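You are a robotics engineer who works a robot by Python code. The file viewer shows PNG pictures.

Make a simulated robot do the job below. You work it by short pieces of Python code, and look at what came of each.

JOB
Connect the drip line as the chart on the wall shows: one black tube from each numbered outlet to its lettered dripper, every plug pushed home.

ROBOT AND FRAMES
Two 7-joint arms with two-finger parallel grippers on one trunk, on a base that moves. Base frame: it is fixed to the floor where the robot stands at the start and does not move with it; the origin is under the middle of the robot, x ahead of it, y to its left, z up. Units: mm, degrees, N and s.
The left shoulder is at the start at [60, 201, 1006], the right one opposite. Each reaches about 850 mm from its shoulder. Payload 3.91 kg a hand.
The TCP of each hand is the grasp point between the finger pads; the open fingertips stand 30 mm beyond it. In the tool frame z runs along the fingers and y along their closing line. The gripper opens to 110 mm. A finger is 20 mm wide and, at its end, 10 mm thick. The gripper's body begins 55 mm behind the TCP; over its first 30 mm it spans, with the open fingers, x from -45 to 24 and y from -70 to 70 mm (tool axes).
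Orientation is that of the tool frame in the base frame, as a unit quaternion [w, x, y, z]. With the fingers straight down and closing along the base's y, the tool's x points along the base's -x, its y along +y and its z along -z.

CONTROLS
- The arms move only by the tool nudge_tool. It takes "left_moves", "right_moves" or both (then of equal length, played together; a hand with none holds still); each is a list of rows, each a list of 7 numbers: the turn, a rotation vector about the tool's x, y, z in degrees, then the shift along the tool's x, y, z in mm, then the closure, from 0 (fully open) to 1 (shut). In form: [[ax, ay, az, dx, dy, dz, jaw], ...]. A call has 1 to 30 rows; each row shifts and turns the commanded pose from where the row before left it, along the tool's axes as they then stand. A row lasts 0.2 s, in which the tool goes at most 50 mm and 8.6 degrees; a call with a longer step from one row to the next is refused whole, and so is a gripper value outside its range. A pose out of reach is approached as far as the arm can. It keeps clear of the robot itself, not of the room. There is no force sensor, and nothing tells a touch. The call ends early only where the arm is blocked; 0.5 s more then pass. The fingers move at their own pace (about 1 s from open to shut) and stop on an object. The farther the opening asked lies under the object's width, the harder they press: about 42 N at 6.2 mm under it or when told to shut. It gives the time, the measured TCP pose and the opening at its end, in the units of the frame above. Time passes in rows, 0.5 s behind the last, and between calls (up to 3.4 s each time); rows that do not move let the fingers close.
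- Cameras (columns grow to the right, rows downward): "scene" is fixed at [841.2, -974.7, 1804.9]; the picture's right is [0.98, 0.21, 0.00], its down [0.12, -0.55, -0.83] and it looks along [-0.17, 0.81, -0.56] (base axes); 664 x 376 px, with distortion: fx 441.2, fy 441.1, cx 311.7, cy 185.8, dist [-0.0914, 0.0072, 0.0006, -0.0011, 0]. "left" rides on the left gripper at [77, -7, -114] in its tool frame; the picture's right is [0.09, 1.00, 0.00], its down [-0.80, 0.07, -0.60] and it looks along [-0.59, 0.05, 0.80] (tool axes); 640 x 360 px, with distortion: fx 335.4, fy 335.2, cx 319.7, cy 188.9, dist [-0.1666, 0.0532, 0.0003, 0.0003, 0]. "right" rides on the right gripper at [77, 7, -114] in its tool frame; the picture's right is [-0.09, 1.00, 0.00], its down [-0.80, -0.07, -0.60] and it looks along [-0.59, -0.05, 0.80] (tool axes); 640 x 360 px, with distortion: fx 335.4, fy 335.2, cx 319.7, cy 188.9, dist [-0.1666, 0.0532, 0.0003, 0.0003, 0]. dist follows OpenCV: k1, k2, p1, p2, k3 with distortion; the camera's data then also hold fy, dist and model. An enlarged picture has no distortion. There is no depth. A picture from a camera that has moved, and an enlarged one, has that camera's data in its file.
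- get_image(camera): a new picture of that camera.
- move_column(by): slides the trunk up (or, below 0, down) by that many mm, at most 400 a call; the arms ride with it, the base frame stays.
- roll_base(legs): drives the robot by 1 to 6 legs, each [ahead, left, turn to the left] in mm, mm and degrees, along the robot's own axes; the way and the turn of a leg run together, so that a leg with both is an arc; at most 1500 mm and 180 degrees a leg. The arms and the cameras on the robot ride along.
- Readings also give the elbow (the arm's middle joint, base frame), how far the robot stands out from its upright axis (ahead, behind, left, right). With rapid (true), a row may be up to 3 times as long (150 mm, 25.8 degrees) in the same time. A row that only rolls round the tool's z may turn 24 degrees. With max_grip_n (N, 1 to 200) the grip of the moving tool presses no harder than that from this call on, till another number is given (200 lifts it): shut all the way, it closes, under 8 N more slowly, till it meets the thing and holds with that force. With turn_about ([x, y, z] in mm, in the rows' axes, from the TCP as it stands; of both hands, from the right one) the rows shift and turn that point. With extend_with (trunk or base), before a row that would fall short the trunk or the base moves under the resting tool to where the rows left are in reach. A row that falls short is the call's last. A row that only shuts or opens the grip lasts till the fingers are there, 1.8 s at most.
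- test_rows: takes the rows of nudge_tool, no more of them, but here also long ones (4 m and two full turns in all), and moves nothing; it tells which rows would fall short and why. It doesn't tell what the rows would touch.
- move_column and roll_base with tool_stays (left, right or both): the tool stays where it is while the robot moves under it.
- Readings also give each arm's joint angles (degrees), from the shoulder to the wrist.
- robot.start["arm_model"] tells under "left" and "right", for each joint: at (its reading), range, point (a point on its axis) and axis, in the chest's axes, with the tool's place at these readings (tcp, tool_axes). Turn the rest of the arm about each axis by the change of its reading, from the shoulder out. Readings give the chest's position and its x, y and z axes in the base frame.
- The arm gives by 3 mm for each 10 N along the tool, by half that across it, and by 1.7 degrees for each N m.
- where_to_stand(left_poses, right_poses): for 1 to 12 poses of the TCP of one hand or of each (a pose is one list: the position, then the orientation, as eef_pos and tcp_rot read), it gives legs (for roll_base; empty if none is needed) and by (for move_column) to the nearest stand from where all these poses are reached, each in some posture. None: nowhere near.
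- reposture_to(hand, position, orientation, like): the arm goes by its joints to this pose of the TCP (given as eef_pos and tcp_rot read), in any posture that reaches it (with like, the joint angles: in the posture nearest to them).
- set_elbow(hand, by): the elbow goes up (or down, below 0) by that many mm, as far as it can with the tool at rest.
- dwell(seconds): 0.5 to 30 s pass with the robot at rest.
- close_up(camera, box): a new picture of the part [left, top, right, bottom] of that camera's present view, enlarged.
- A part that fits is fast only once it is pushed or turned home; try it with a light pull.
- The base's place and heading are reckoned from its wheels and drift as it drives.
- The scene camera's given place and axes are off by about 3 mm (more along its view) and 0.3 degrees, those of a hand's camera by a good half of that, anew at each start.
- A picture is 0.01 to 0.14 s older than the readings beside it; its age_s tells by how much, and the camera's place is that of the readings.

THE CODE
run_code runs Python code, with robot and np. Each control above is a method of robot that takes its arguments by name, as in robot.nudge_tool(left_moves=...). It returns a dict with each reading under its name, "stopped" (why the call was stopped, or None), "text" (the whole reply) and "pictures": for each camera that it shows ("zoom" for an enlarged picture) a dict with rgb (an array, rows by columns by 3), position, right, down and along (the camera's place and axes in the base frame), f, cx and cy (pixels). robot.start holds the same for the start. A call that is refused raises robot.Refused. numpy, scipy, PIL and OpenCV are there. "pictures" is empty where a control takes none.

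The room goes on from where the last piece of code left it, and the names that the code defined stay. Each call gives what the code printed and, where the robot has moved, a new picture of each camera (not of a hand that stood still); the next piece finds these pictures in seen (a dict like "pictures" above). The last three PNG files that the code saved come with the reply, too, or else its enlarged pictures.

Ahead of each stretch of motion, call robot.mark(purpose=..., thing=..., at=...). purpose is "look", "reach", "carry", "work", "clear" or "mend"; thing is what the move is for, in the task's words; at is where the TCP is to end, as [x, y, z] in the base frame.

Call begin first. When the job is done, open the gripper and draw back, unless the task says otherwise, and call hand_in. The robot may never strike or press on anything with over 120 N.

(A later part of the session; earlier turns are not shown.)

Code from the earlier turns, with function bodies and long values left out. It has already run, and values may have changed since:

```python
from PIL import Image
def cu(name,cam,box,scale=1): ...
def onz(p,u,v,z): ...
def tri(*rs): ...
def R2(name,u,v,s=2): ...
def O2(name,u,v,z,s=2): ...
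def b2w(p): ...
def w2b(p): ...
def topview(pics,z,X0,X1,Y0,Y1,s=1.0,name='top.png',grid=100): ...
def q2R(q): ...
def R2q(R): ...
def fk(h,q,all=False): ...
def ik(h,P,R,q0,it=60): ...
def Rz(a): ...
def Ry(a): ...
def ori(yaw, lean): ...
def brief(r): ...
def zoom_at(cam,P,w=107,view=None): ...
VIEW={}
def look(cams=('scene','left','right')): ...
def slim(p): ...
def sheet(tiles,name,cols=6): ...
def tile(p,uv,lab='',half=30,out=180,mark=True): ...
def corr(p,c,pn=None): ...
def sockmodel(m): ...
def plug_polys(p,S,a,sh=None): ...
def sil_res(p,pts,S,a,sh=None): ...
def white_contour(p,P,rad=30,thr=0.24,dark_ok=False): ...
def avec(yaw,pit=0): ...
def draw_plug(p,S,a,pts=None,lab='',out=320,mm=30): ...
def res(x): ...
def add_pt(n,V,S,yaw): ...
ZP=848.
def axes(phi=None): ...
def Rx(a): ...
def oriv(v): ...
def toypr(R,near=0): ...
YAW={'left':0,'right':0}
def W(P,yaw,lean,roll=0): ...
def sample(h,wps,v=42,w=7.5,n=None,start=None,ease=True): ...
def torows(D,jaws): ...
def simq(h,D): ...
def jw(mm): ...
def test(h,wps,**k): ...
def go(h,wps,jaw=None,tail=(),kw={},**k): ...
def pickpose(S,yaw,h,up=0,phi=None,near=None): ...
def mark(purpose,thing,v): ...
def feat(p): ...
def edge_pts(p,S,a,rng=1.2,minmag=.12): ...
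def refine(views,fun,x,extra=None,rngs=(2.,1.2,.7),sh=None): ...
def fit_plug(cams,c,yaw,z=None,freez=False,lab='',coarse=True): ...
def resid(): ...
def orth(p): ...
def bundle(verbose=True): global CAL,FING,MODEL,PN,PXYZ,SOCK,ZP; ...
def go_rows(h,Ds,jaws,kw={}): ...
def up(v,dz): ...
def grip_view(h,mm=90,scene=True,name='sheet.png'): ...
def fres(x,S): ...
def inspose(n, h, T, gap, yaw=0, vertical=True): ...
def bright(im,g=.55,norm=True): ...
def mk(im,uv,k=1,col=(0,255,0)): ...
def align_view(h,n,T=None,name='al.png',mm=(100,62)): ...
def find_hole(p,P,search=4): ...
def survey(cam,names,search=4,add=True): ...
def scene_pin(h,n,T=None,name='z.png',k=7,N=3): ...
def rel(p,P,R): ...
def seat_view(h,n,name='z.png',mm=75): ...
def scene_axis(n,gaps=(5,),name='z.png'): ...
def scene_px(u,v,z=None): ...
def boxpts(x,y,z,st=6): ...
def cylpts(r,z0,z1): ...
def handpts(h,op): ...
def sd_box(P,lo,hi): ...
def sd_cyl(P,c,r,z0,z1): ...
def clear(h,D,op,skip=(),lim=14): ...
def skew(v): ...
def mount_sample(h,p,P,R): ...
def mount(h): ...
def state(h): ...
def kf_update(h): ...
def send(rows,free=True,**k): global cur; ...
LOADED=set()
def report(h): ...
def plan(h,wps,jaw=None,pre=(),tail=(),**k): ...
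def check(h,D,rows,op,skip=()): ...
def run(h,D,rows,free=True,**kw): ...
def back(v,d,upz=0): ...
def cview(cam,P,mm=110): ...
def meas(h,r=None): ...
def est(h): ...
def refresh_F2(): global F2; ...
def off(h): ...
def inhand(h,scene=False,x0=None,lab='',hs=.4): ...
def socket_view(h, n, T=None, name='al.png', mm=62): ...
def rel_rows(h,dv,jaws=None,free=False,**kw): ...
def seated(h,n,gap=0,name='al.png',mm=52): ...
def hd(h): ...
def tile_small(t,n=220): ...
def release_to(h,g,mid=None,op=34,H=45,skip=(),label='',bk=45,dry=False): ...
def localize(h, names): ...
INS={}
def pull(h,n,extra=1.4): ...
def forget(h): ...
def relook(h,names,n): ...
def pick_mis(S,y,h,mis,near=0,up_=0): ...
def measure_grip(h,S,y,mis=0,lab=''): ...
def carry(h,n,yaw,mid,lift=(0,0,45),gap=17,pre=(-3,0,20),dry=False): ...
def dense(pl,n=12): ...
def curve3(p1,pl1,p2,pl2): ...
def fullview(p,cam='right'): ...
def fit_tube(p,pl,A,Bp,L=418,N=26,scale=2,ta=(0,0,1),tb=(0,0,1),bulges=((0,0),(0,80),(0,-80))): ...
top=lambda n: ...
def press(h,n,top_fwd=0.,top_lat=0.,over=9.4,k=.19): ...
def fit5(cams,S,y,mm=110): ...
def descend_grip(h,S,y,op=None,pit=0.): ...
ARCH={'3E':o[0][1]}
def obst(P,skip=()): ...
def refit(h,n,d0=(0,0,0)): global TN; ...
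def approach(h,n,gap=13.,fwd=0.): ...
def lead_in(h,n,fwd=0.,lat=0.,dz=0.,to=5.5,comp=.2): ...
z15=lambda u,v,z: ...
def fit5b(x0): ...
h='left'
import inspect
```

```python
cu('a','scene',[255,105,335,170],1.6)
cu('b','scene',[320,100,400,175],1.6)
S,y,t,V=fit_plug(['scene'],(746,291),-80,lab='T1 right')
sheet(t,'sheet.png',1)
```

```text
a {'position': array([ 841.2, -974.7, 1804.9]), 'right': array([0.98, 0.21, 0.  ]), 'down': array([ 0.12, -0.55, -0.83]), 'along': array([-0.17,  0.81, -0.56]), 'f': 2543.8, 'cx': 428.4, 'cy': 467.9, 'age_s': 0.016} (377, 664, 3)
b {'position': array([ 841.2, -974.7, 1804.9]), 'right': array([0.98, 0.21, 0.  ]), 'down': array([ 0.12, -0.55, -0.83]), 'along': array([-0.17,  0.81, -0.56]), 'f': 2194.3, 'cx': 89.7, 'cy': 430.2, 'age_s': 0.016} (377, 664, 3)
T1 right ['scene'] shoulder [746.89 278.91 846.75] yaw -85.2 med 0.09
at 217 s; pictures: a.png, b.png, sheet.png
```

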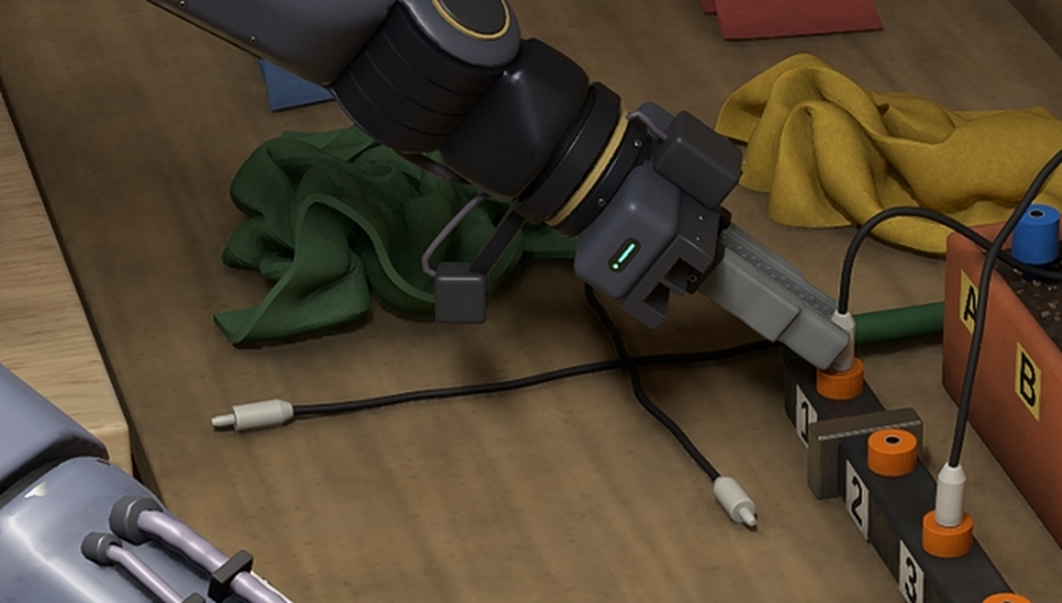

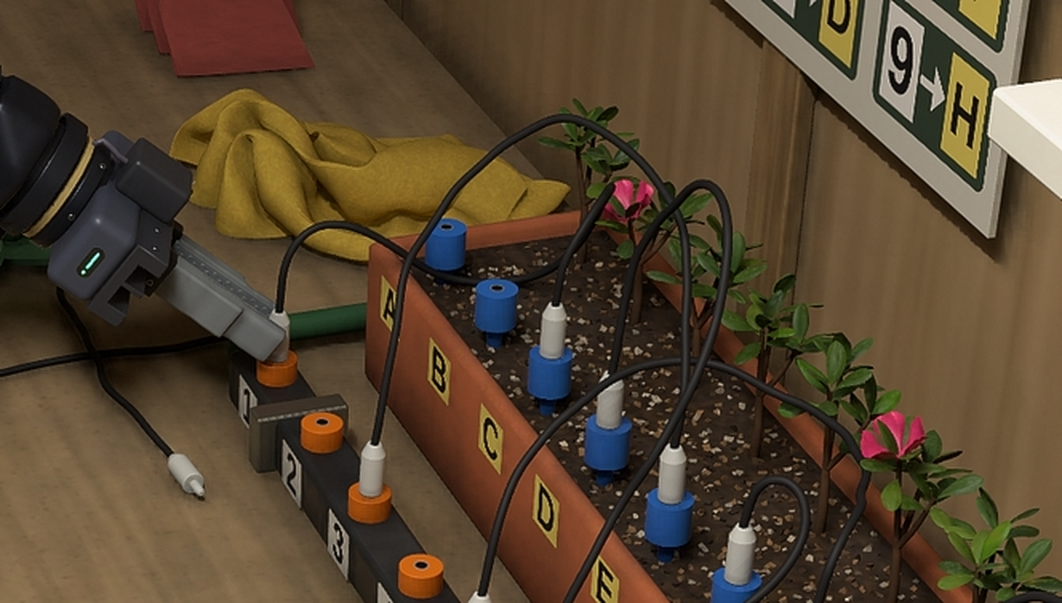

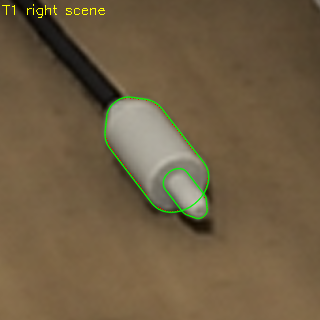

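```python
S1,y1=S.copy(),y
for mis in (0,8,15,20):
    for dx in (0,-8):
        c=S1-16*w2b(avec(y1))+[dx,0,0];g=pickpose(c+16*w2b(avec(y1+mis)),y1+mis,h,near=90)
        print(mis,dx,g);clear(h,[g,up(g,20),up(g,40)],34,lim=30)
```

```text
0 0 [744.44 308.01 869.75  94.83 -40.     0.  ]
clear {('fing', 'bench'): (-0.4, 0), ('fing', 'manifold'): (16.5, 0), ('fing', 'clamp'): (4.5, 0), ('fing', 's1'): (22.8, 0), ('fing', 'p1'): (27.8, 1), ('rail', 'manifold'): (25.0, 0), ('rail', 's1'): (24.0, 0), ('rail', 'p1'): (5.9, 0), ('rail', 't1'): (-1.2, 0), ('rail', 'hose'): (28.5, 0)}
0 -8 [736.44 308.01 869.75  94.83 -40.     0.  ]
clear {('fing', 'bench'): (-0.4, 0), ('fing', 'manifold'): (24.5, 0), ('fing', 'clamp'): (12.5, 0), ('rail', 'manifold'): (25.0, 0), ('rail', 's1'): (25.1, 0), ('rail', 'p1'): (8.4, 0), ('rail', 't1'): (5.5, 0), ('rail', 'hose'): (28.5, 0)}
8 0 [742.62 307.72 869.75 102.83 -40.     0.  ]
clear {('fing', 'bench'): (-0.4, 0), ('fing', 'manifold'): (17.5, 0), ('fing', 'clamp'): (5.8, 0), ('fing', 's1'): (26.7, 0), ('rail', 'manifold'): (26.2, 0), ('rail', 'p1'): (12.6, 0), ('rail', 't1'): (5.3, 0), ('rail', 'hose'): (28.5, 0)}
8 -8 [734.62 307.72 869.75 102.83 -40.     0.  ]
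clear {('fing', 'bench'): (-0.4, 0), ('fing', 'manifold'): (25.5, 0), ('fing', 'clamp'): (13.6, 0), ('rail', 'manifold'): (27.0, 0), ('rail', 'p1'): (16.0, 0), ('rail', 't1'): (11.9, 0), ('rail', 'hose'): (29.1, 0)}
15 0 [741.07 307.27 869.75 109.83 -40.     0.  ]
clear {('fing', 'bench'): (-0.4, 0), ('fing', 'manifold'): (18.9, 0), ('fing', 'clamp'): (8.2, 0), ('fing', 's1'): (29.0, 0), ('rail', 'manifold'): (29.7, 0), ('rail', 'p1'): (18.4, 0), ('rail', 't1'): (14.4, 0), ('rail', 'hose'): (29.6, 0)}
15 -8 [733.07 307.27 869.75 109.83 -40.     0.  ]
clear {('fing', 'bench'): (-0.4, 0), ('fing', 'manifold'): (26.9, 0), ('fing', 'clamp'): (16.0, 0), ('rail', 'p1'): (22.5, 0), ('rail', 't1'): (20.5, 0)}
20 0 [740.01 306.83 869.75 114.83 -40.     0.  ]
clear {('fing', 'bench'): (-0.4, 0), ('fing', 'manifold'): (20.0, 0), ('fing', 'clamp'): (8.0, 0), ('rail', 'p1'): (22.9, 0), ('rail', 't1'): (20.9, 0)}
20 -8 [732.01 306.83 869.75 114.83 -40.     0.  ]
clear {('fing', 'bench'): (-0.4, 0), ('fing', 'manifold'): (28.0, 0), ('fing', 'clamp'): (16.0, 0), ('rail', 'p1'): (27.7, 0), ('rail', 't1'): (26.9, 0)}
at 217 s; pictures: none, as the robot has not moved
```

```python
SA=28.9
g=pick_mis(S1+[-2,0,0],y1,h,14,near=90)
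print(g)
release_to(h,g,[W([715,330,945],45,8)],H=40,skip='1',label='plug of the black tube for 4-B',bk=55,dry=True)
print(robot.start['arm_model']['left'])
```

```text
[739.39 307.06 869.75 108.83 -40.     0.  ]
clear {}
25 rows; every row is in reach | q min [-26.  20. -51.  64.   1.  13. -78.] max [ 52.  48.  34. 102.  52.  82.  59.] step 19.0
{'at': [24.15, 6.31, -2.53, 67.3, -17.69, 96.74, -30.23], 'range': [[-129.0, 129.0], [-84.0, 118.0], [-147.0, 147.0], [2.0, 152.0], [-164.0, 164.0], [-115.0, 115.0], [-172.0, 172.0]], 'point': [[58.8, 145.3, -150.7], [58.6, 200.4, 0.5], [68.7, 239.1, 93.7], [92.1, 329.5, 311.1], [177.7, 379.4, 323.0], [359.7, 485.5, 348.4], [359.9, 485.6, 278.4]], 'axis': [[-0.0013, 0.3419, 0.9397], [-0.4087, 0.8575, -0.3126], [-0.0991, -0.3821, -0.9188], [-0.4483, 0.8414, -0.3016], [-0.8578, -0.4999, -0.1196], [-0.5035, 0.864, 0.0001], [-0.0018, -0.0011, 1.0]], 'slides': [False, False, False, False, False, False, False], 'tcp': [360.1, 485.7, 143.4], 'tool_axes': [[-1.0, -0.0001, -0.0018], [-0.0001, 1.0, 0.0011], [0.0018, 0.0011, -1.0]]}
at 217 s; pictures: scene
```

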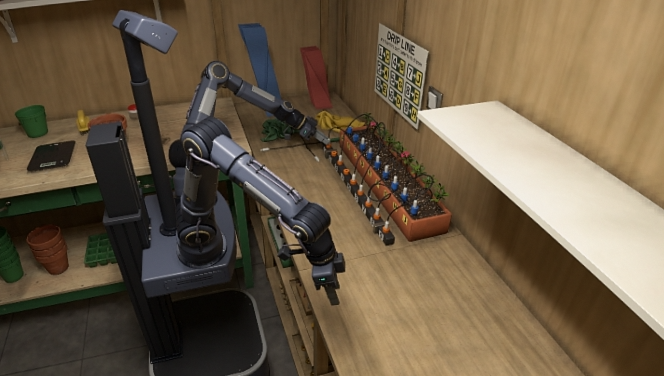

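```python
release_to(h,g,[W([715,330,945],45,8)],H=40,skip='1',label='plug of the black tube for 4-B',bk=55)
```

```text
clear {}
25 rows; every row is in reach | q min [-26.  20. -51.  64.   1.  13. -78.] max [ 52.  48.  34. 102.  52.  82.  59.] step 19.0
left t 223.4 est [739.56 306.73 909.93 108.79 -40.01  -0.03] read-est [ 0.63 -1.19  0.67 -0.2  -0.03 -0.13] open 34.0 q [  2.  46. -38.  72.  50.  75.  60.]
at 223 s; pictures: scene, left
```

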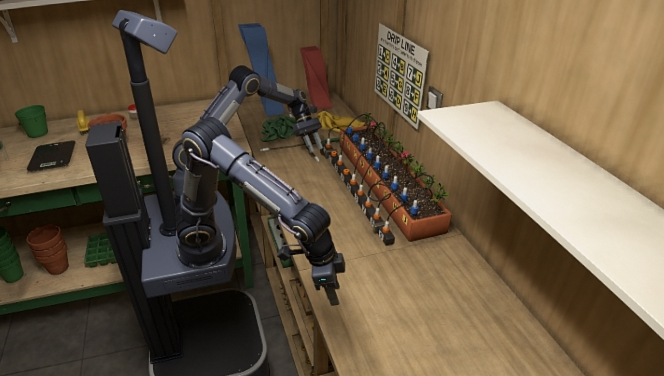

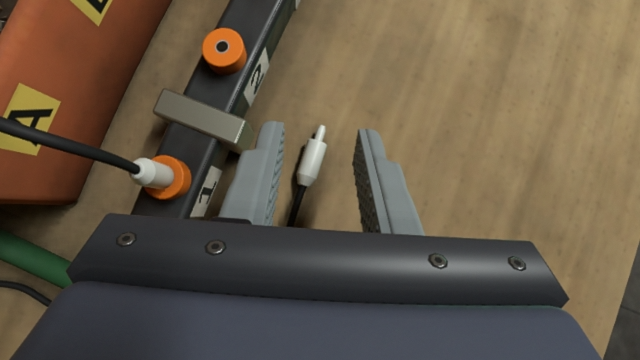

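```python
look();S,y,t,V=fit_plug([h],S1[:2]-10*w2b(avec(y1))[:2],y1,lab='T1',coarse=False)
assert len(V[0][1])>80 and np.linalg.norm(S-S1)<8
mis=YAW[h]-180-y;print(mis)
c=np.array(S)-16*w2b(avec(y))+[-1.5,0,0]
gg=pickpose(c+16*w2b(avec(y+mis)),y+mis,h,near=90);clear(h,[gg,up(gg,15)],34,lim=25)
descend_grip(h,c+16*w2b(avec(y+mis)),y+mis)
xh,TH,t2=inhand(h);sheet(tile_small(t+t2,280),'sheet.png',2)
```

```text
T1 ['left'] shoulder [748.34 280.06 846.75] yaw -84.9 med 0.02
13.680531210421492
clear {('fing', 'bench'): (-0.4, 0), ('fing', 'manifold'): (18.7, 0), ('fing', 'clamp'): (8.4, 1), ('rail', 'p1'): (18.1, 0), ('rail', 't1'): (13.8, 0)}
left t 225.2 est [741.29 308.1  869.59 108.8  -40.01  -0.  ] read-est [ 0.18 -0.41 -0.59 -0.11 -0.05 -0.  ] open 10.5 q [  4.  50. -36.  72.  52.  72.  56.]
left in hand a,h,y,pitch,yaw [ 30.5  -22.15  -0.27  -1.    -0.01] med 0.06
at 225 s; pictures: scene, left, sheet.png
```

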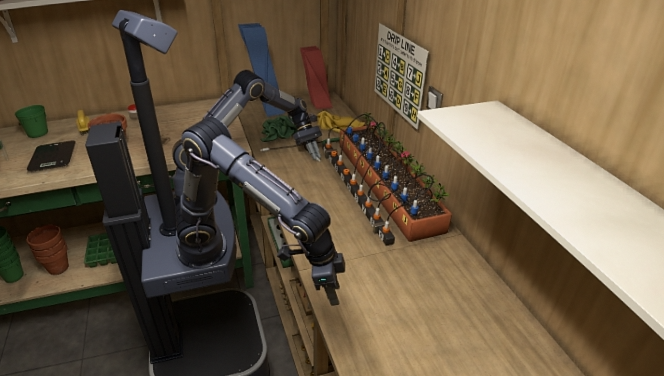

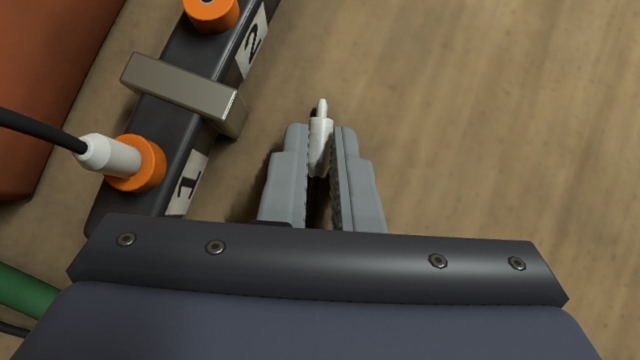

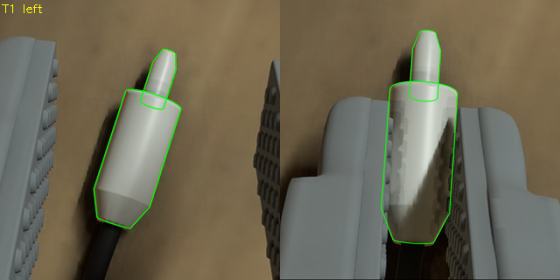

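```python
TN=(TH[0],axes()[0])
p0=cu('c0','scene',[245,100,325,160],1.5)
s0=state(h)
wps=[W([728,280,888],106,-38),W([690,175,905],88,-22)]
D,rows=plan(h,wps,v=28)
if check(h,D,rows,11):
    mark('carry','plug of the black tube to outlet 4',inspose('4',h,TN,0,yaw=-10));run(h,D,rows)
p1=cu('c1','scene',[245,100,325,160],1.5)
```

```text
c0 {'position': array([ 841.2, -974.7, 1804.9]), 'right': array([0.98, 0.21, 0.  ]), 'down': array([ 0.12, -0.55, -0.83]), 'along': array([-0.17,  0.81, -0.56]), 'f': 2744.6, 'cx': 498.7, 'cy': 536.9, 'age_s': 0.042} (377, 664, 3)
clear {('fing', 'bench'): (7.7, 0), ('rail', 't1'): (12.1, 0)}
7 rows; every row is in reach | q min [-24.  43. -42.  74.  33.  64.  57.] max [  2.  48. -37.  86.  51.  72.  62.] step 6.0
left t 227.6 est [690.07 174.76 904.45  88.05 -21.93   0.02] read-est [-0.05 -0.61 -1.35  0.16  0.18  0.12] open 10.5 q [-25.  44. -43.  86.  33.  64.  63.]
c1 {'position': array([ 841.2, -974.7, 1804.9]), 'right': array([0.98, 0.21, 0.  ]), 'down': array([ 0.12, -0.55, -0.83]), 'along': array([-0.17,  0.81, -0.56]), 'f': 2744.6, 'cx': 498.7, 'cy': 536.9, 'age_s': 0.04} (377, 664, 3)
at 228 s; pictures: scene, left, c0.png, c1.png
```

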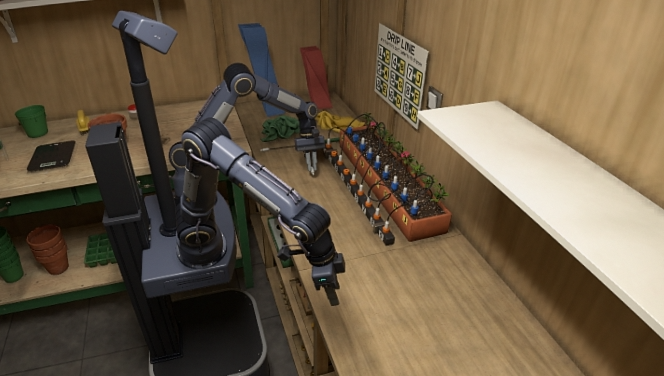

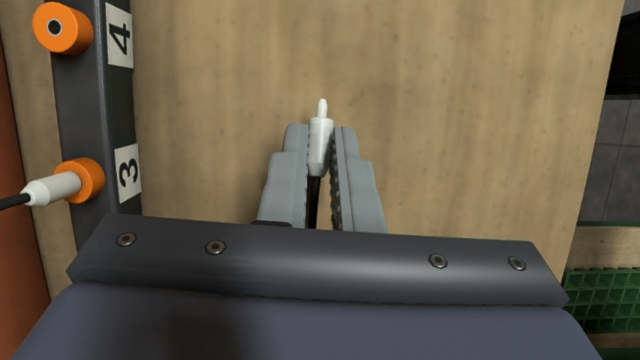

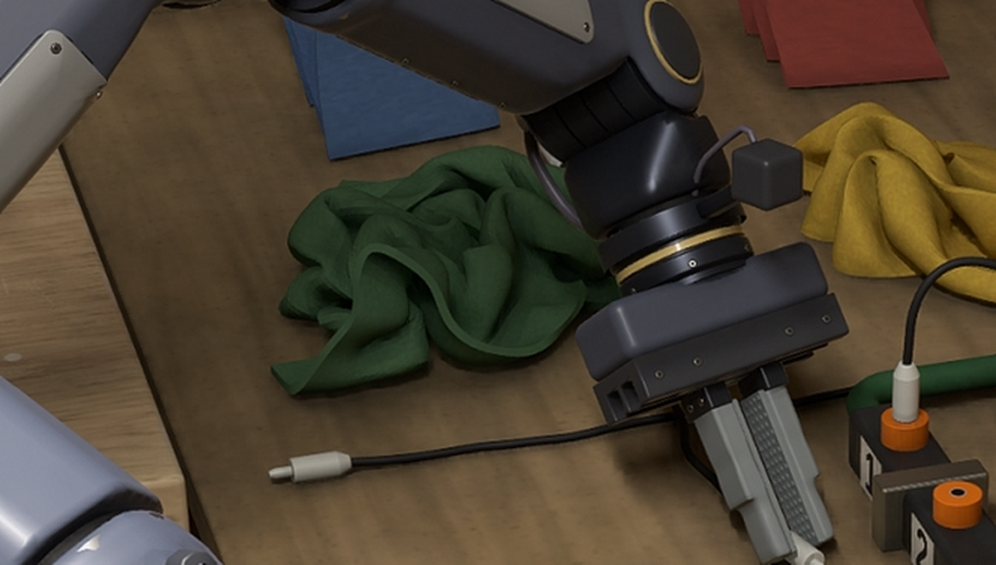

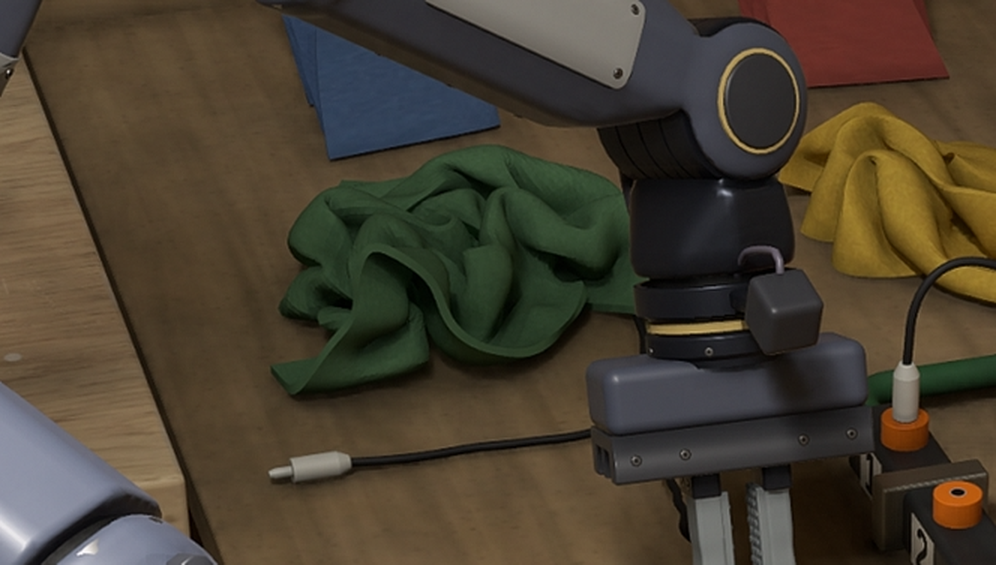

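```python
print(ARCH.keys())
s0=state(h);hv=inspose('4',h,TN,17,yaw=-10)
wps=[W([672,85,940],62,5),W([705,62,962],25,33),W(hv[:3]+[-6,-3,20],-6,47),hv]
D,rows=plan(h,wps,v=36)
if check(h,D,rows,11):
    mark('carry','plug of the black tube to outlet 4',up(hv,-17));run(h,D,rows)
    p1=cu('c1','scene',[250,105,360,200],1.5)
```

```text
dict_keys(['3E'])
clear {}
18 rows; every row is in reach | q min [-65.  41. -53.  86. -24.  -5.  23.] max [-28.  50. -31. 100.  31.  64.  69.] step 9.0
left t 231.7 est [790.99 115.45 931.41  -9.98  50.04   0.02] read-est [-1.24  0.12 -1.51  0.16  0.19 -0.01] open 10.5 q [-34.  42. -32. 101. -24.  -6.  23.]
c1 {'position': array([ 841.2, -974.7, 1804.9]), 'right': array([0.98, 0.21, 0.  ]), 'down': array([ 0.12, -0.55, -0.83]), 'along': array([-0.17,  0.81, -0.56]), 'f': 1740.0, 'cx': 358.3, 'cy': 320.4, 'age_s': 0.039} (377, 664, 3)
at 232 s; pictures: scene, left, c1.png
```

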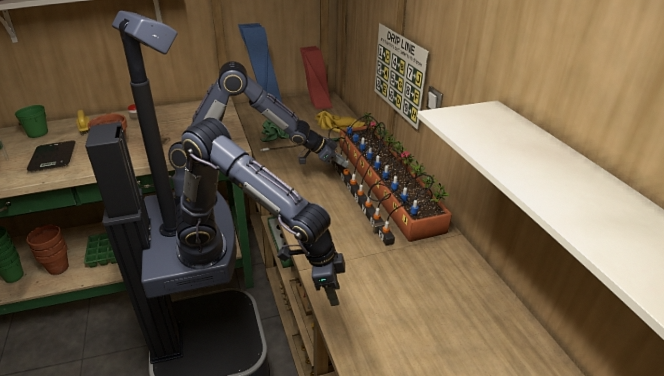

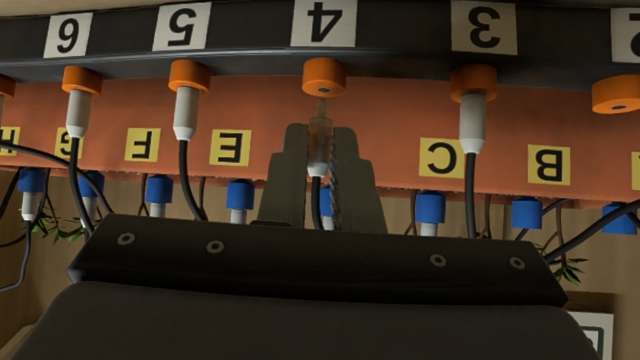

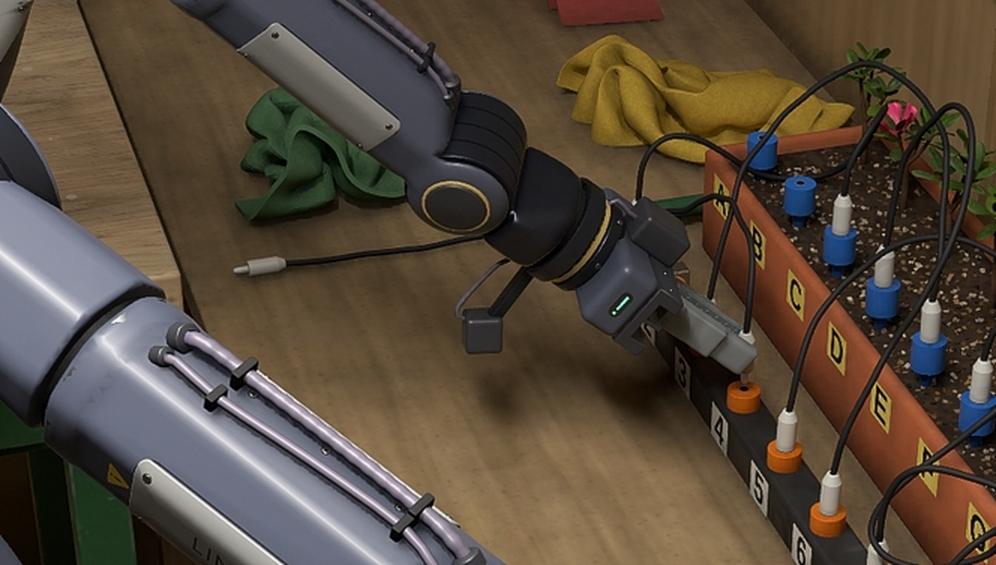

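```python
tl=relook(h,['4','2'],'4')
```

```text
left 4 off mm [0.32 0.55] 0.51
left 2 off mm [-1.07  1.08] 1.06
pose fix [-0.3  -0.35 -0.19 -0.05  0.02  0.02] model [814.14  37.26 884.46   0.01   0.     0.73  74.06  95.2    0.46  63.67]
shoulder-socket [-0.88 -0.11 16.17] tip [-0.88 -0.12  5.17] 11.3 px/mm
at 233 s; pictures: al.png
```

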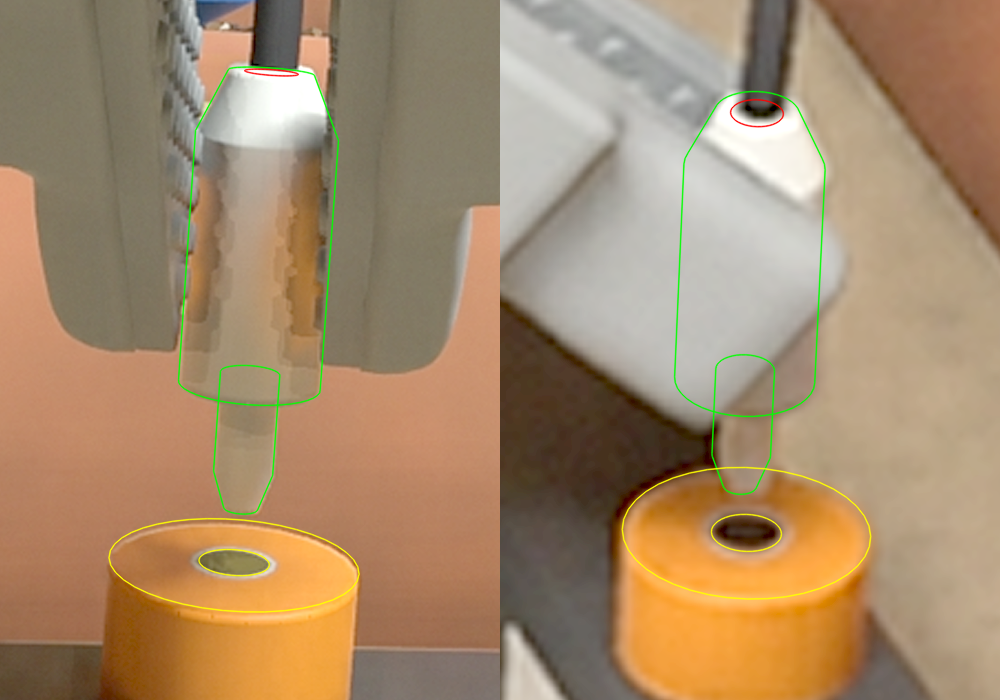

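```python
lead_in(h,'4',fwd=0.65)
```

```text
left t 233.9 est [791.43 115.64 920.74  -9.98  50.04   0.02] read-est [-1.47  0.73  2.96  0.02  0.23 -0.07] open 10.5 q [-33.  43. -32. 101. -24.  -8.  23.]
at 234 s; pictures: scene, left, al.png
```

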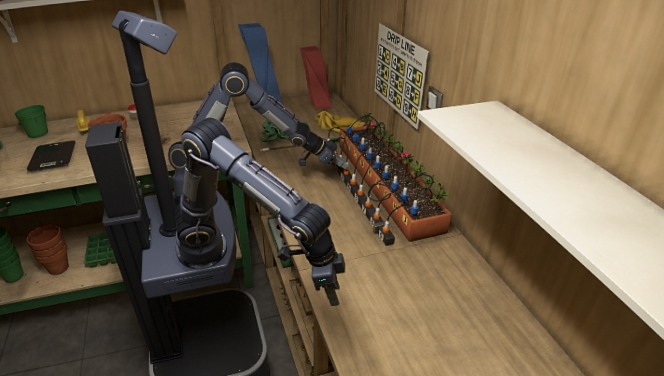

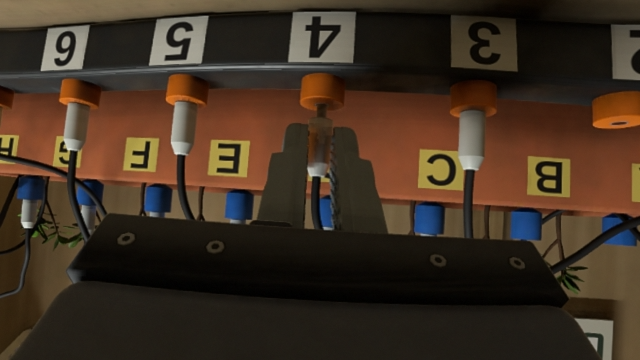

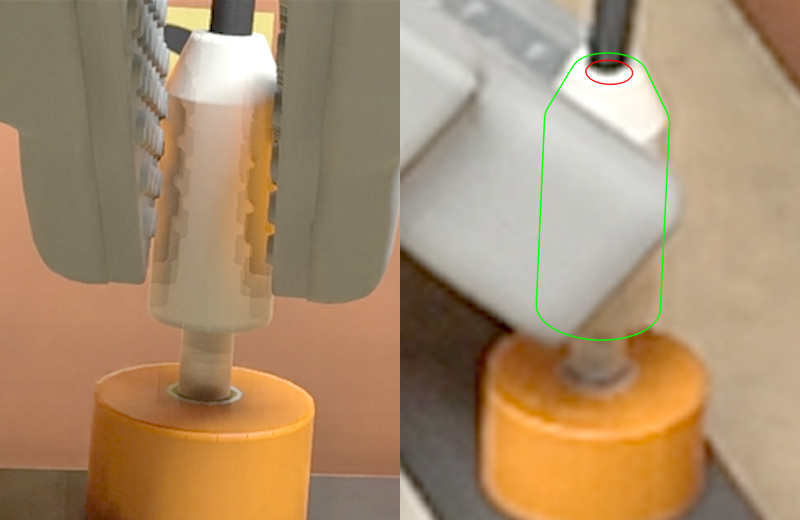

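```python
INS[h]['gap']+=0.3
press(h,'4',top_fwd=-0.2)
```

```text
left t 234.9 est [793.   115.36 905.54  -9.98  50.04   0.02] read-est [-1.55  0.19  9.46  0.02  0.83 -0.17] open 10.5 q [-33.  45. -33. 101. -23. -10.  23.]
at 235 s; pictures: scene, left, al.png
```

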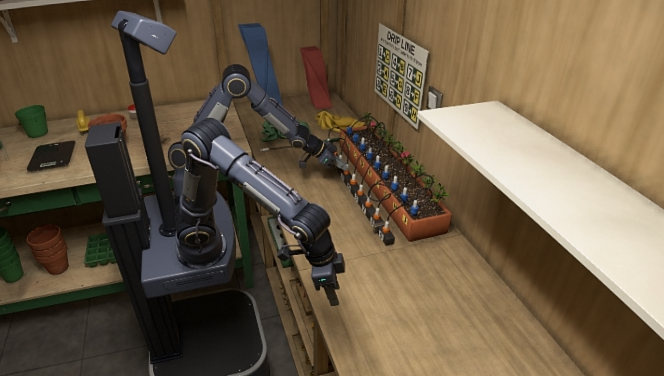

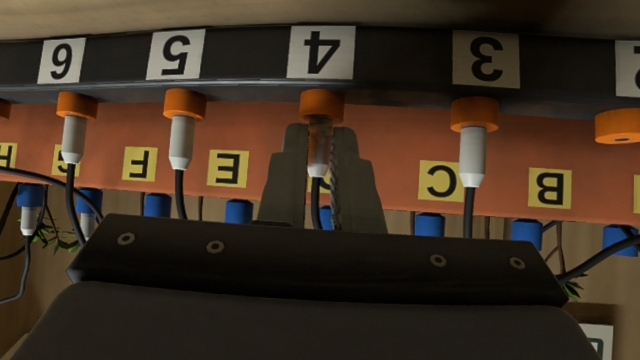

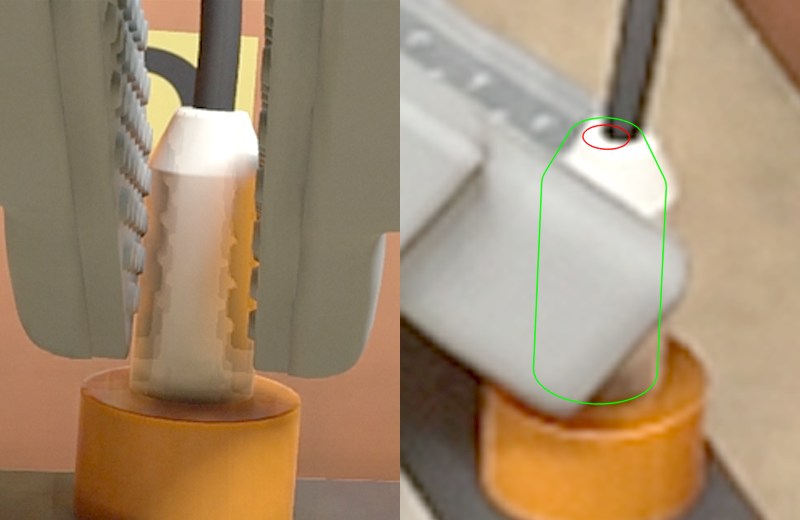

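```python
pull(h,'4',extra=2.0)
```

```text
left t 235.7 est [790.95 115.73 916.94  -9.98  50.04   0.02] read-est [ 0.36 -0.21 -1.44  0.01 -0.18 -0.01] open 10.6 q [-33.  44. -33. 101. -23.  -8.  23.]
at 236 s; pictures: scene, pull.png
```

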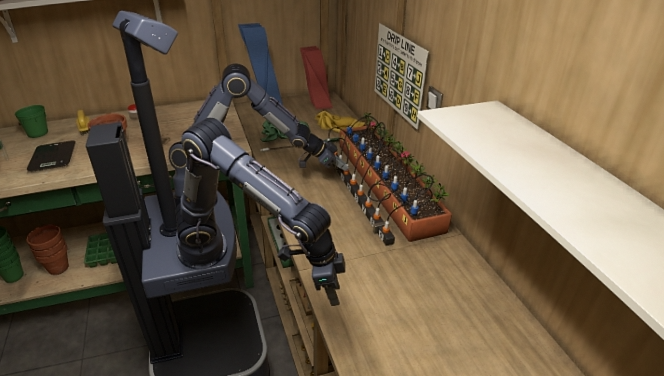

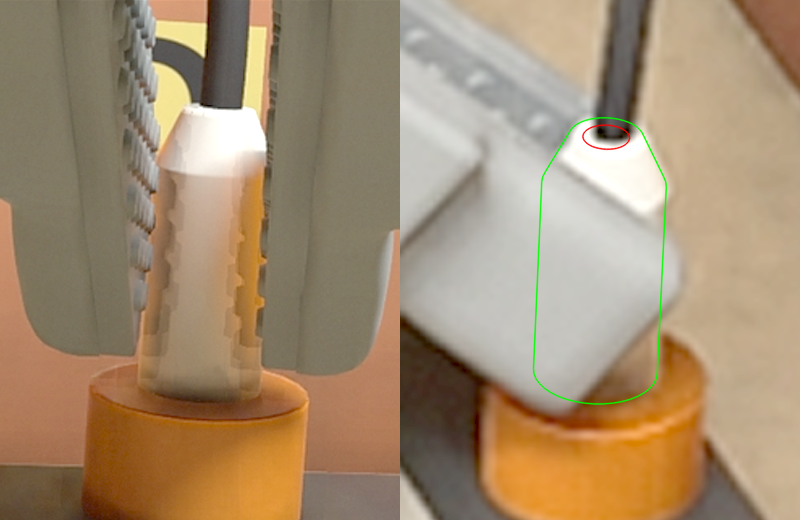

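```python
rel_rows(h,[[0,0,2.0]]);INS[h]['gap']+=2;seated(h,'4',0,'pull.png')
```

```text
left t 236.2 est [790.95 115.73 918.94  -9.98  50.04   0.02] read-est [ 0.16  0.25 -3.64  0.12 -0.29 -0.04] open 10.6 q [-33.  44. -32. 101. -24.  -8.  23.]
at 236 s; pictures: scene, pull.png
```

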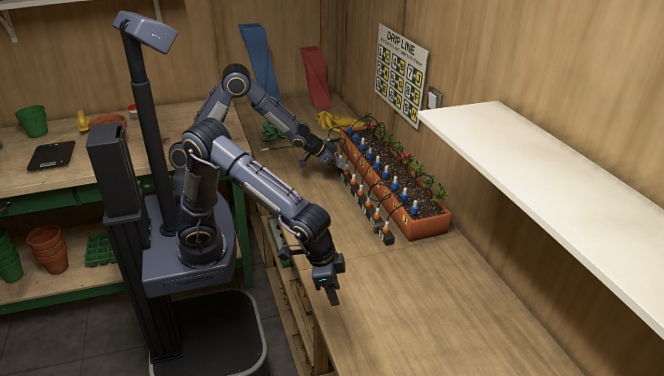

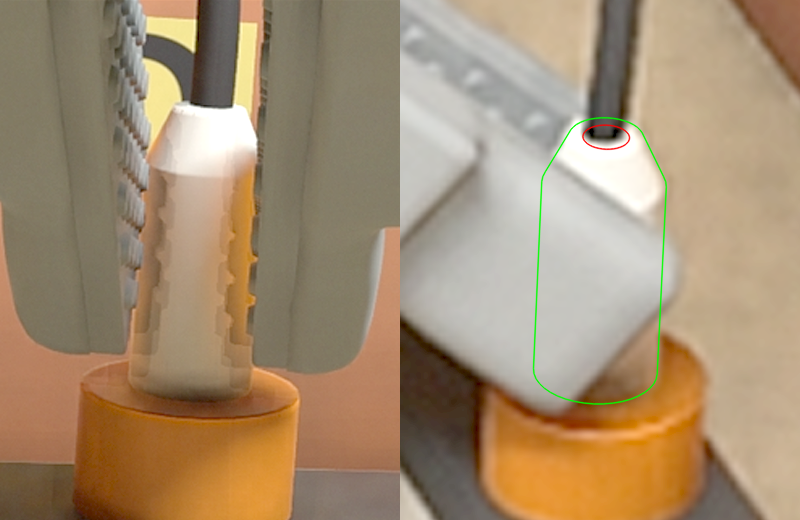

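```python
look()
cu('a','scene',[280,120,360,180],1.6)
r=robot.get_image(camera='right');Image.fromarray(r['pictures']['right']['rgb']).save('r.png')
```

```text
a {'position': array([ 841.2, -974.7, 1804.9]), 'right': array([0.98, 0.21, 0.  ]), 'down': array([ 0.12, -0.55, -0.83]), 'along': array([-0.17,  0.81, -0.56]), 'f': 2757.4, 'cx': 279.8, 'cy': 412.9, 'age_s': 0.032} (377, 664, 3)
at 236 s; pictures: a.png, r.png
```

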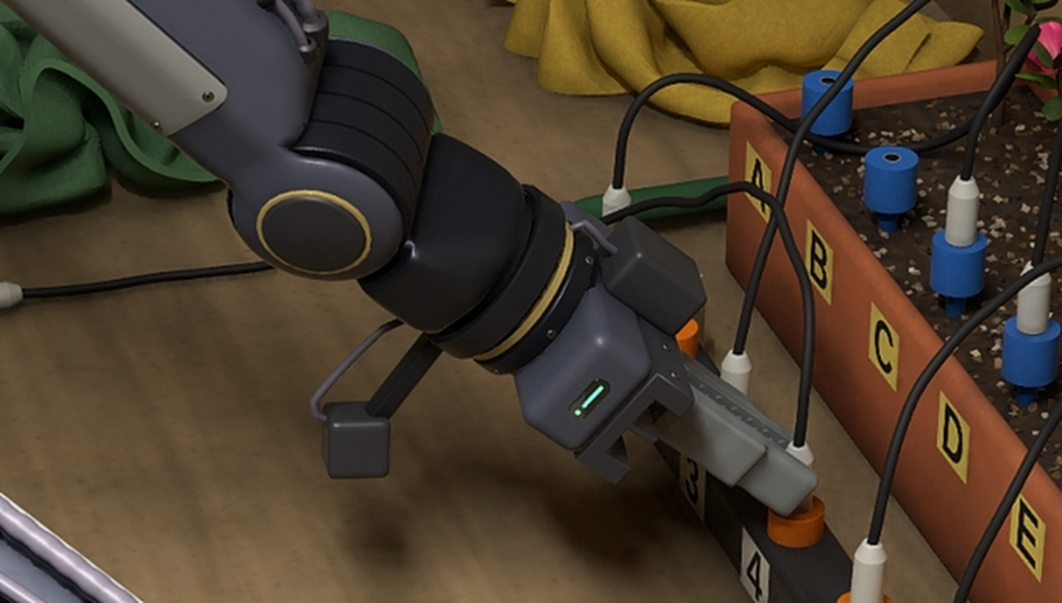

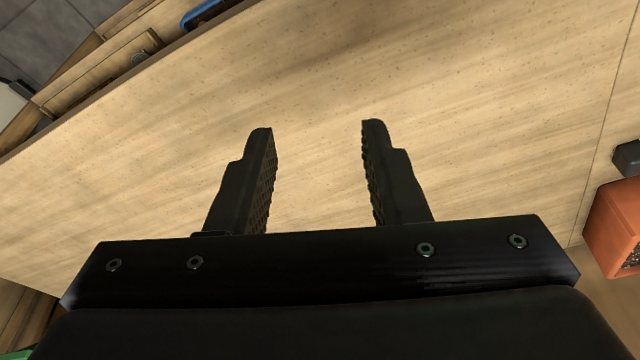

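```python
s0=state(h)
tgt=W([705,350,965],-70,-34)
wps=[back(s0,60,6),W([672,190,975],-32,18),tgt]
D,rows=plan(h,wps,jaw=lambda n:[jw(26)]*3+[jw(34)]*(n-3),pre=[jw(26)])
if check(h,D,rows,30,skip='4'):
    LOADED.discard(h);mark('reach','other plug of the black tube for 4-B',W([725,385,870],-70,-40));run(h,D,rows)
    cu('a','scene',[270,105,360,185],1.6)
```

```text
clear {}
18 rows; every row is in reach | q min [-40.  19. -37.  69. -49.  -7. -57.] max [  0.  42.   5. 112. -18.  87.  23.] step 18.0
left t 240.9 est [704.63 349.56 965.39 -69.98 -34.    -0.11] read-est [-0.79 -0.95  0.81 -0.03  0.08 -0.32] open 33.4 q [ -4.  42.  -6.  70. -47.  86. -58.]
a {'position': array([ 841.2, -974.7, 1804.9]), 'right': array([0.98, 0.21, 0.  ]), 'down': array([ 0.12, -0.55, -0.83]), 'along': array([-0.17,  0.81, -0.56]), 'f': 2068.9, 'cx': 316.1, 'cy': 380.6, 'age_s': 0.027} (377, 664, 3)
at 241 s; pictures: scene, left, a.png
```

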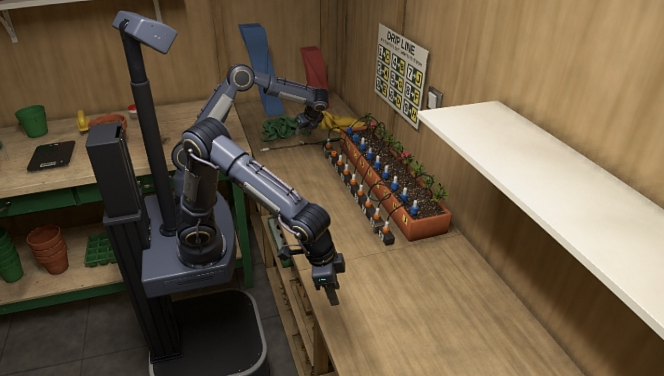

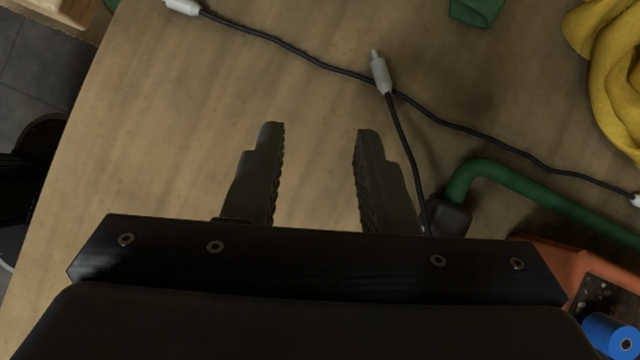

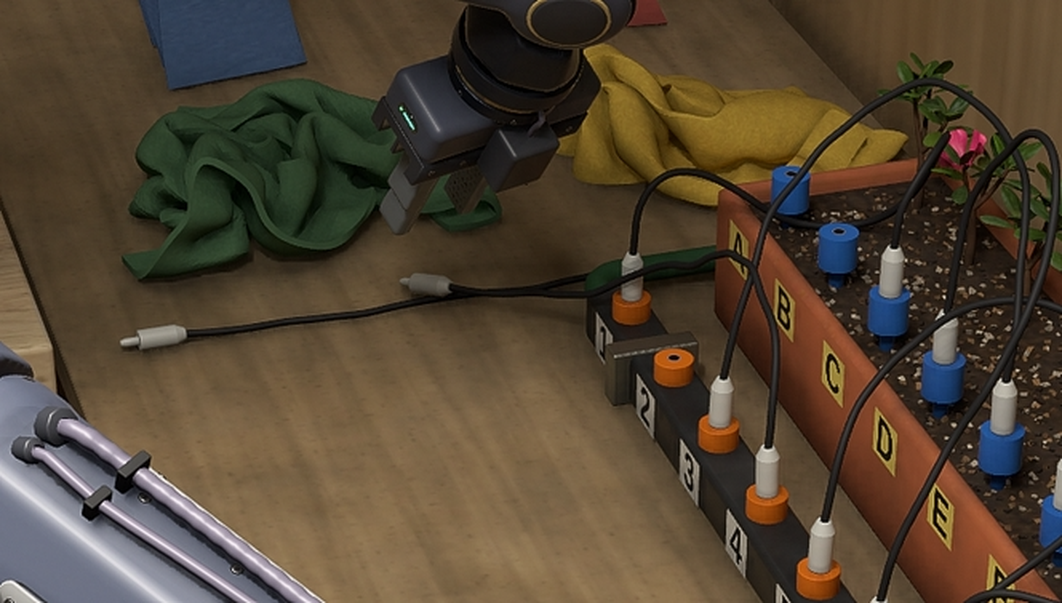

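```python
look()
c=w2b(onz(corr(VIEW['left'],CAL['left']),380,72,ZP)) if 'left' in CAL else None
print(c)
S,y,t,V=fit_plug(['left','scene'],c[:2],125,lab='T1 far')
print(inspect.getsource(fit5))
x5,t5=fit5(['left','scene'],S,y)
sheet(tile_small(t+t5,280),'sheet.png',4)
p=cu('a','left',[330,30,450,130],1.4)
```

```text
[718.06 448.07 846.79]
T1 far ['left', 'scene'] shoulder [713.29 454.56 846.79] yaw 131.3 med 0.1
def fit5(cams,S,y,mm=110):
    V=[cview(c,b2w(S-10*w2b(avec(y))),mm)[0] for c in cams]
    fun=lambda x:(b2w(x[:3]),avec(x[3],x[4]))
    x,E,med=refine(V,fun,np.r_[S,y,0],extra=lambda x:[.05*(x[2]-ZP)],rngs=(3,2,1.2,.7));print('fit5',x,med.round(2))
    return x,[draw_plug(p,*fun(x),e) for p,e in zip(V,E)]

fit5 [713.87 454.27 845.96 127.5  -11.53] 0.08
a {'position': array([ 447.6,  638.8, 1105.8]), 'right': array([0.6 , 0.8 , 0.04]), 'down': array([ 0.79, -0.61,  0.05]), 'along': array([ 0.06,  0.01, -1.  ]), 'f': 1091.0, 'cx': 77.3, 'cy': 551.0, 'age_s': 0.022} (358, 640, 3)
at 241 s; pictures: sheet.png, a.png
```

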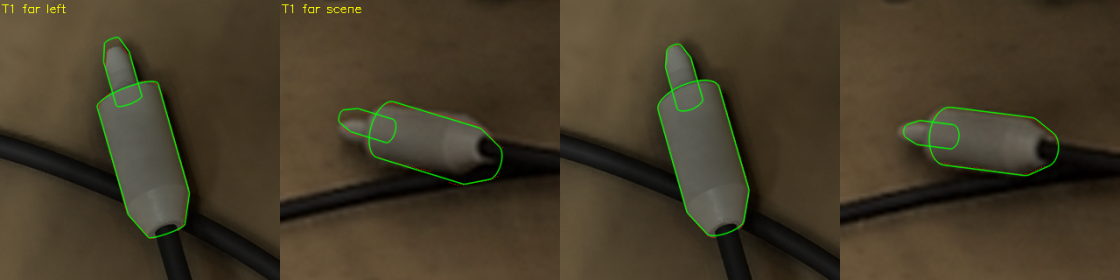

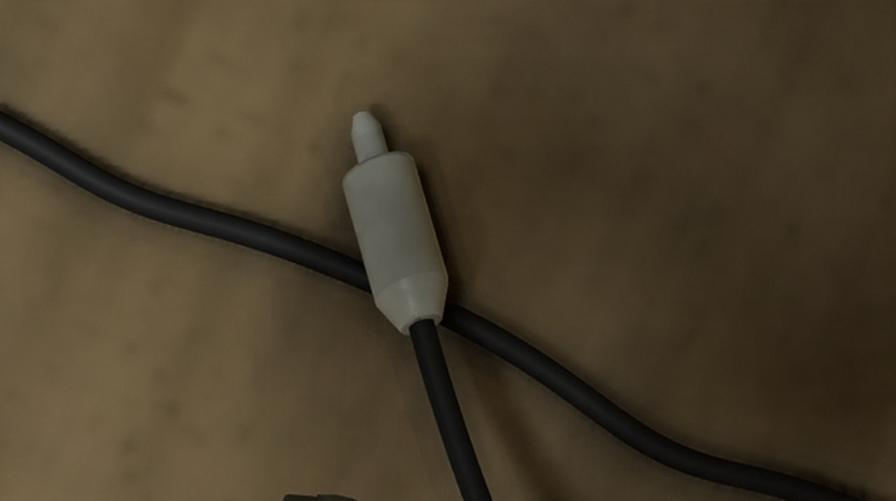

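```python
pc=corr(p,CAL['left'])
pts=np.array([(10,125),(120,195),(200,220),(280,243),(350,273),(460,320),(540,365),(620,425),(700,462)])/1.4
T2=np.array([w2b(onz(pc,u,v,843.1)) for u,v in pts])
S5=x5[:3];y5=x5[3];f_=w2b(avec(y5));l_=np.cross([0,0,1],f_)
print(np.c_[T2[:,:2],(T2-S5)@f_,(T2-S5)@l_].round(1))
```

```text
[[652.4 436.8  23.5  59.5]
 [674.1 434.1   8.2  43.8]
 [688.3 436.1   1.2  31.3]
 [702.4 438.5  -5.5  18.7]
 [715.5 439.  -13.1   8. ]
 [736.3 439.9 -25.   -9.1]
 [752.3 438.9 -35.6 -21.1]
 [769.6 435.5 -48.8 -32.8]
 [785.3 435.7 -58.2 -45.3]]
at 241 s; pictures: none, as the robot has not moved
```

```python
Sf=np.r_[S5[:2],ZP];g=pickpose(Sf,y5,h,near=-60);print(g)
fw=np.r_[19*f_,0,0,0]
wps=[up(g+fw,32),up(g+fw,0.3)]
D,rows=plan(h,wps,jaw=jw(24))
D2=np.array([D[-1],up(g+fw*.55,.3),up(g+fw*.15,.3),up(g,.3)]);rows2=torows(D2,[jw(24)]*3)
DD=np.r_[D,D2[1:]];rr=rows+rows2
if check(h,DD,rr,24):
    mark('reach','other plug of the black tube for 4-B',g);run(h,DD,rr)
    p=cu('a','left',[250,70,390,200],1.2)
```

```text
[731.47 431.35 869.79 -52.5  -40.     0.  ]
clear {('fing', 'bench'): (-0.1, 8), ('wrist', 't1'): (6.2, 8)}
9 rows; every row is in reach | q min [ -2.  44. -11.  46. -47.  87. -58.] max [  8.  62.  -7.  66. -45.  92. -54.] step 7.0
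left t 243.0 est [730.71 431.66 870.48 -52.44 -40.04   0.03] read-est [-1.45  0.65  0.62  0.05 -0.04  0.1 ] open 23.6 q [  7.  62. -11.  47. -45.  90. -54.]
a {'position': array([ 445.7,  715.8, 1008.5]), 'right': array([0.34, 0.94, 0.06]), 'down': array([ 0.94, -0.34, -0.06]), 'along': array([-0.04,  0.08, -1.  ]), 'f': 899.5, 'cx': 319.1, 'cy': 328.4, 'age_s': 0.02} (358, 640, 3)
at 243 s; pictures: scene, left, a.png
```

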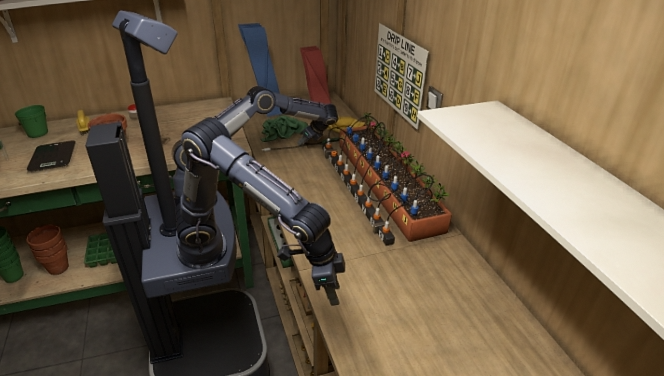

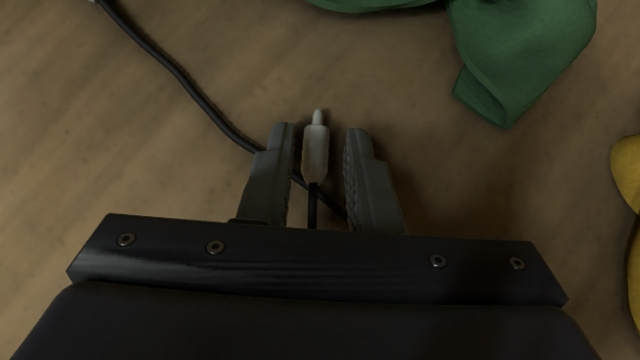

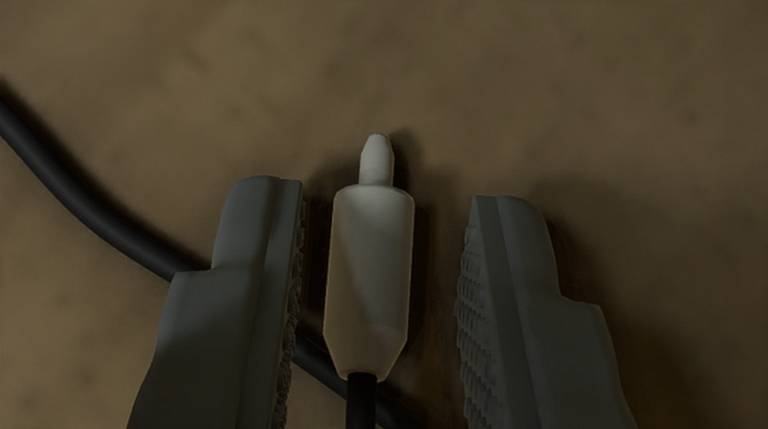

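```python
look()
S,y,t,V=fit_plug(['left'],S5[:2]-10*f_[:2],y5,lab='T1 far',coarse=False)
x5,t5=fit5(['left','scene'],S,y)
P,R=est(h);a_,u_=axes();d=R.T@(x5[:3]-P);print('a,h,y',d@a_,d@u_,d[1]);d=R.T@(S-P);print('a,h,y',d@a_,d@u_,d[1])
sheet(tile_small(t+t5,330),'sheet.png',3)
```

```text
T1 far ['left'] shoulder [714.05 453.81 846.79] yaw 128.7 med 0.07
fit5 [713.31 451.1  847.76 127.23 -12.01] 0.06
a,h,y 25.995927742504403 -22.741668931523307 -1.951282974700526
a,h,y 27.688565710748367 -23.71855114837638 0.2761758851909203
at 243 s; pictures: sheet.png
```

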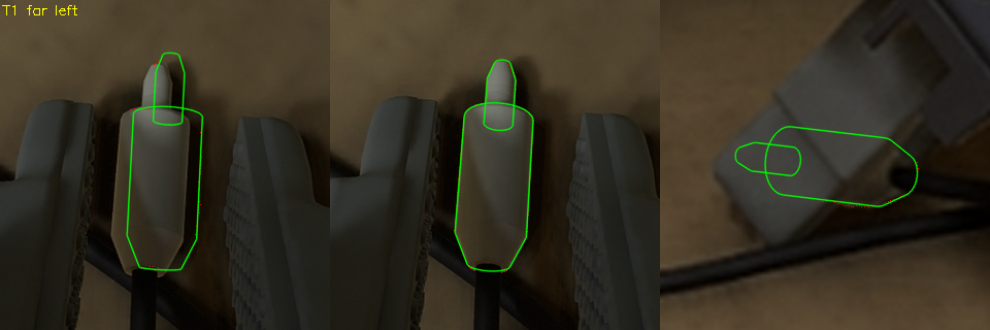

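```python
V=[cview('left',b2w(x5[:3]-10*f_),110)[0]]
for p0_ in (-5,-12):
    fun=lambda x:(b2w([x[0],x[1],ZP]),avec(x[2],x[3]))
    x,E,med=refine(V,fun,np.r_[x5[:2]+[-.5,.5],x5[3],p0_],extra=lambda x:[0.],rngs=(2,1.2,.7));print(x,med)
Sx=np.r_[x[:2],ZP]
vs=cview('scene',b2w(Sx-20*f_),70)[0]
sheet([draw_plug(V[0],*fun(x),E[0]),draw_plug(vs,*fun(x),E[0][:0])],'sheet.png',2)
d=R.T@(Sx-P);print('a,h,y',d@a_,d@u_,d[1])
```

```text
[713.22 451.3  127.24 -11.88] 0.08402879680645145
[713.22 451.29 127.24 -11.79] 0.08619614085573732
a,h,y 26.201403814827337 -23.716152366965726 -1.9110470225214653
at 243 s; pictures: sheet.png
```

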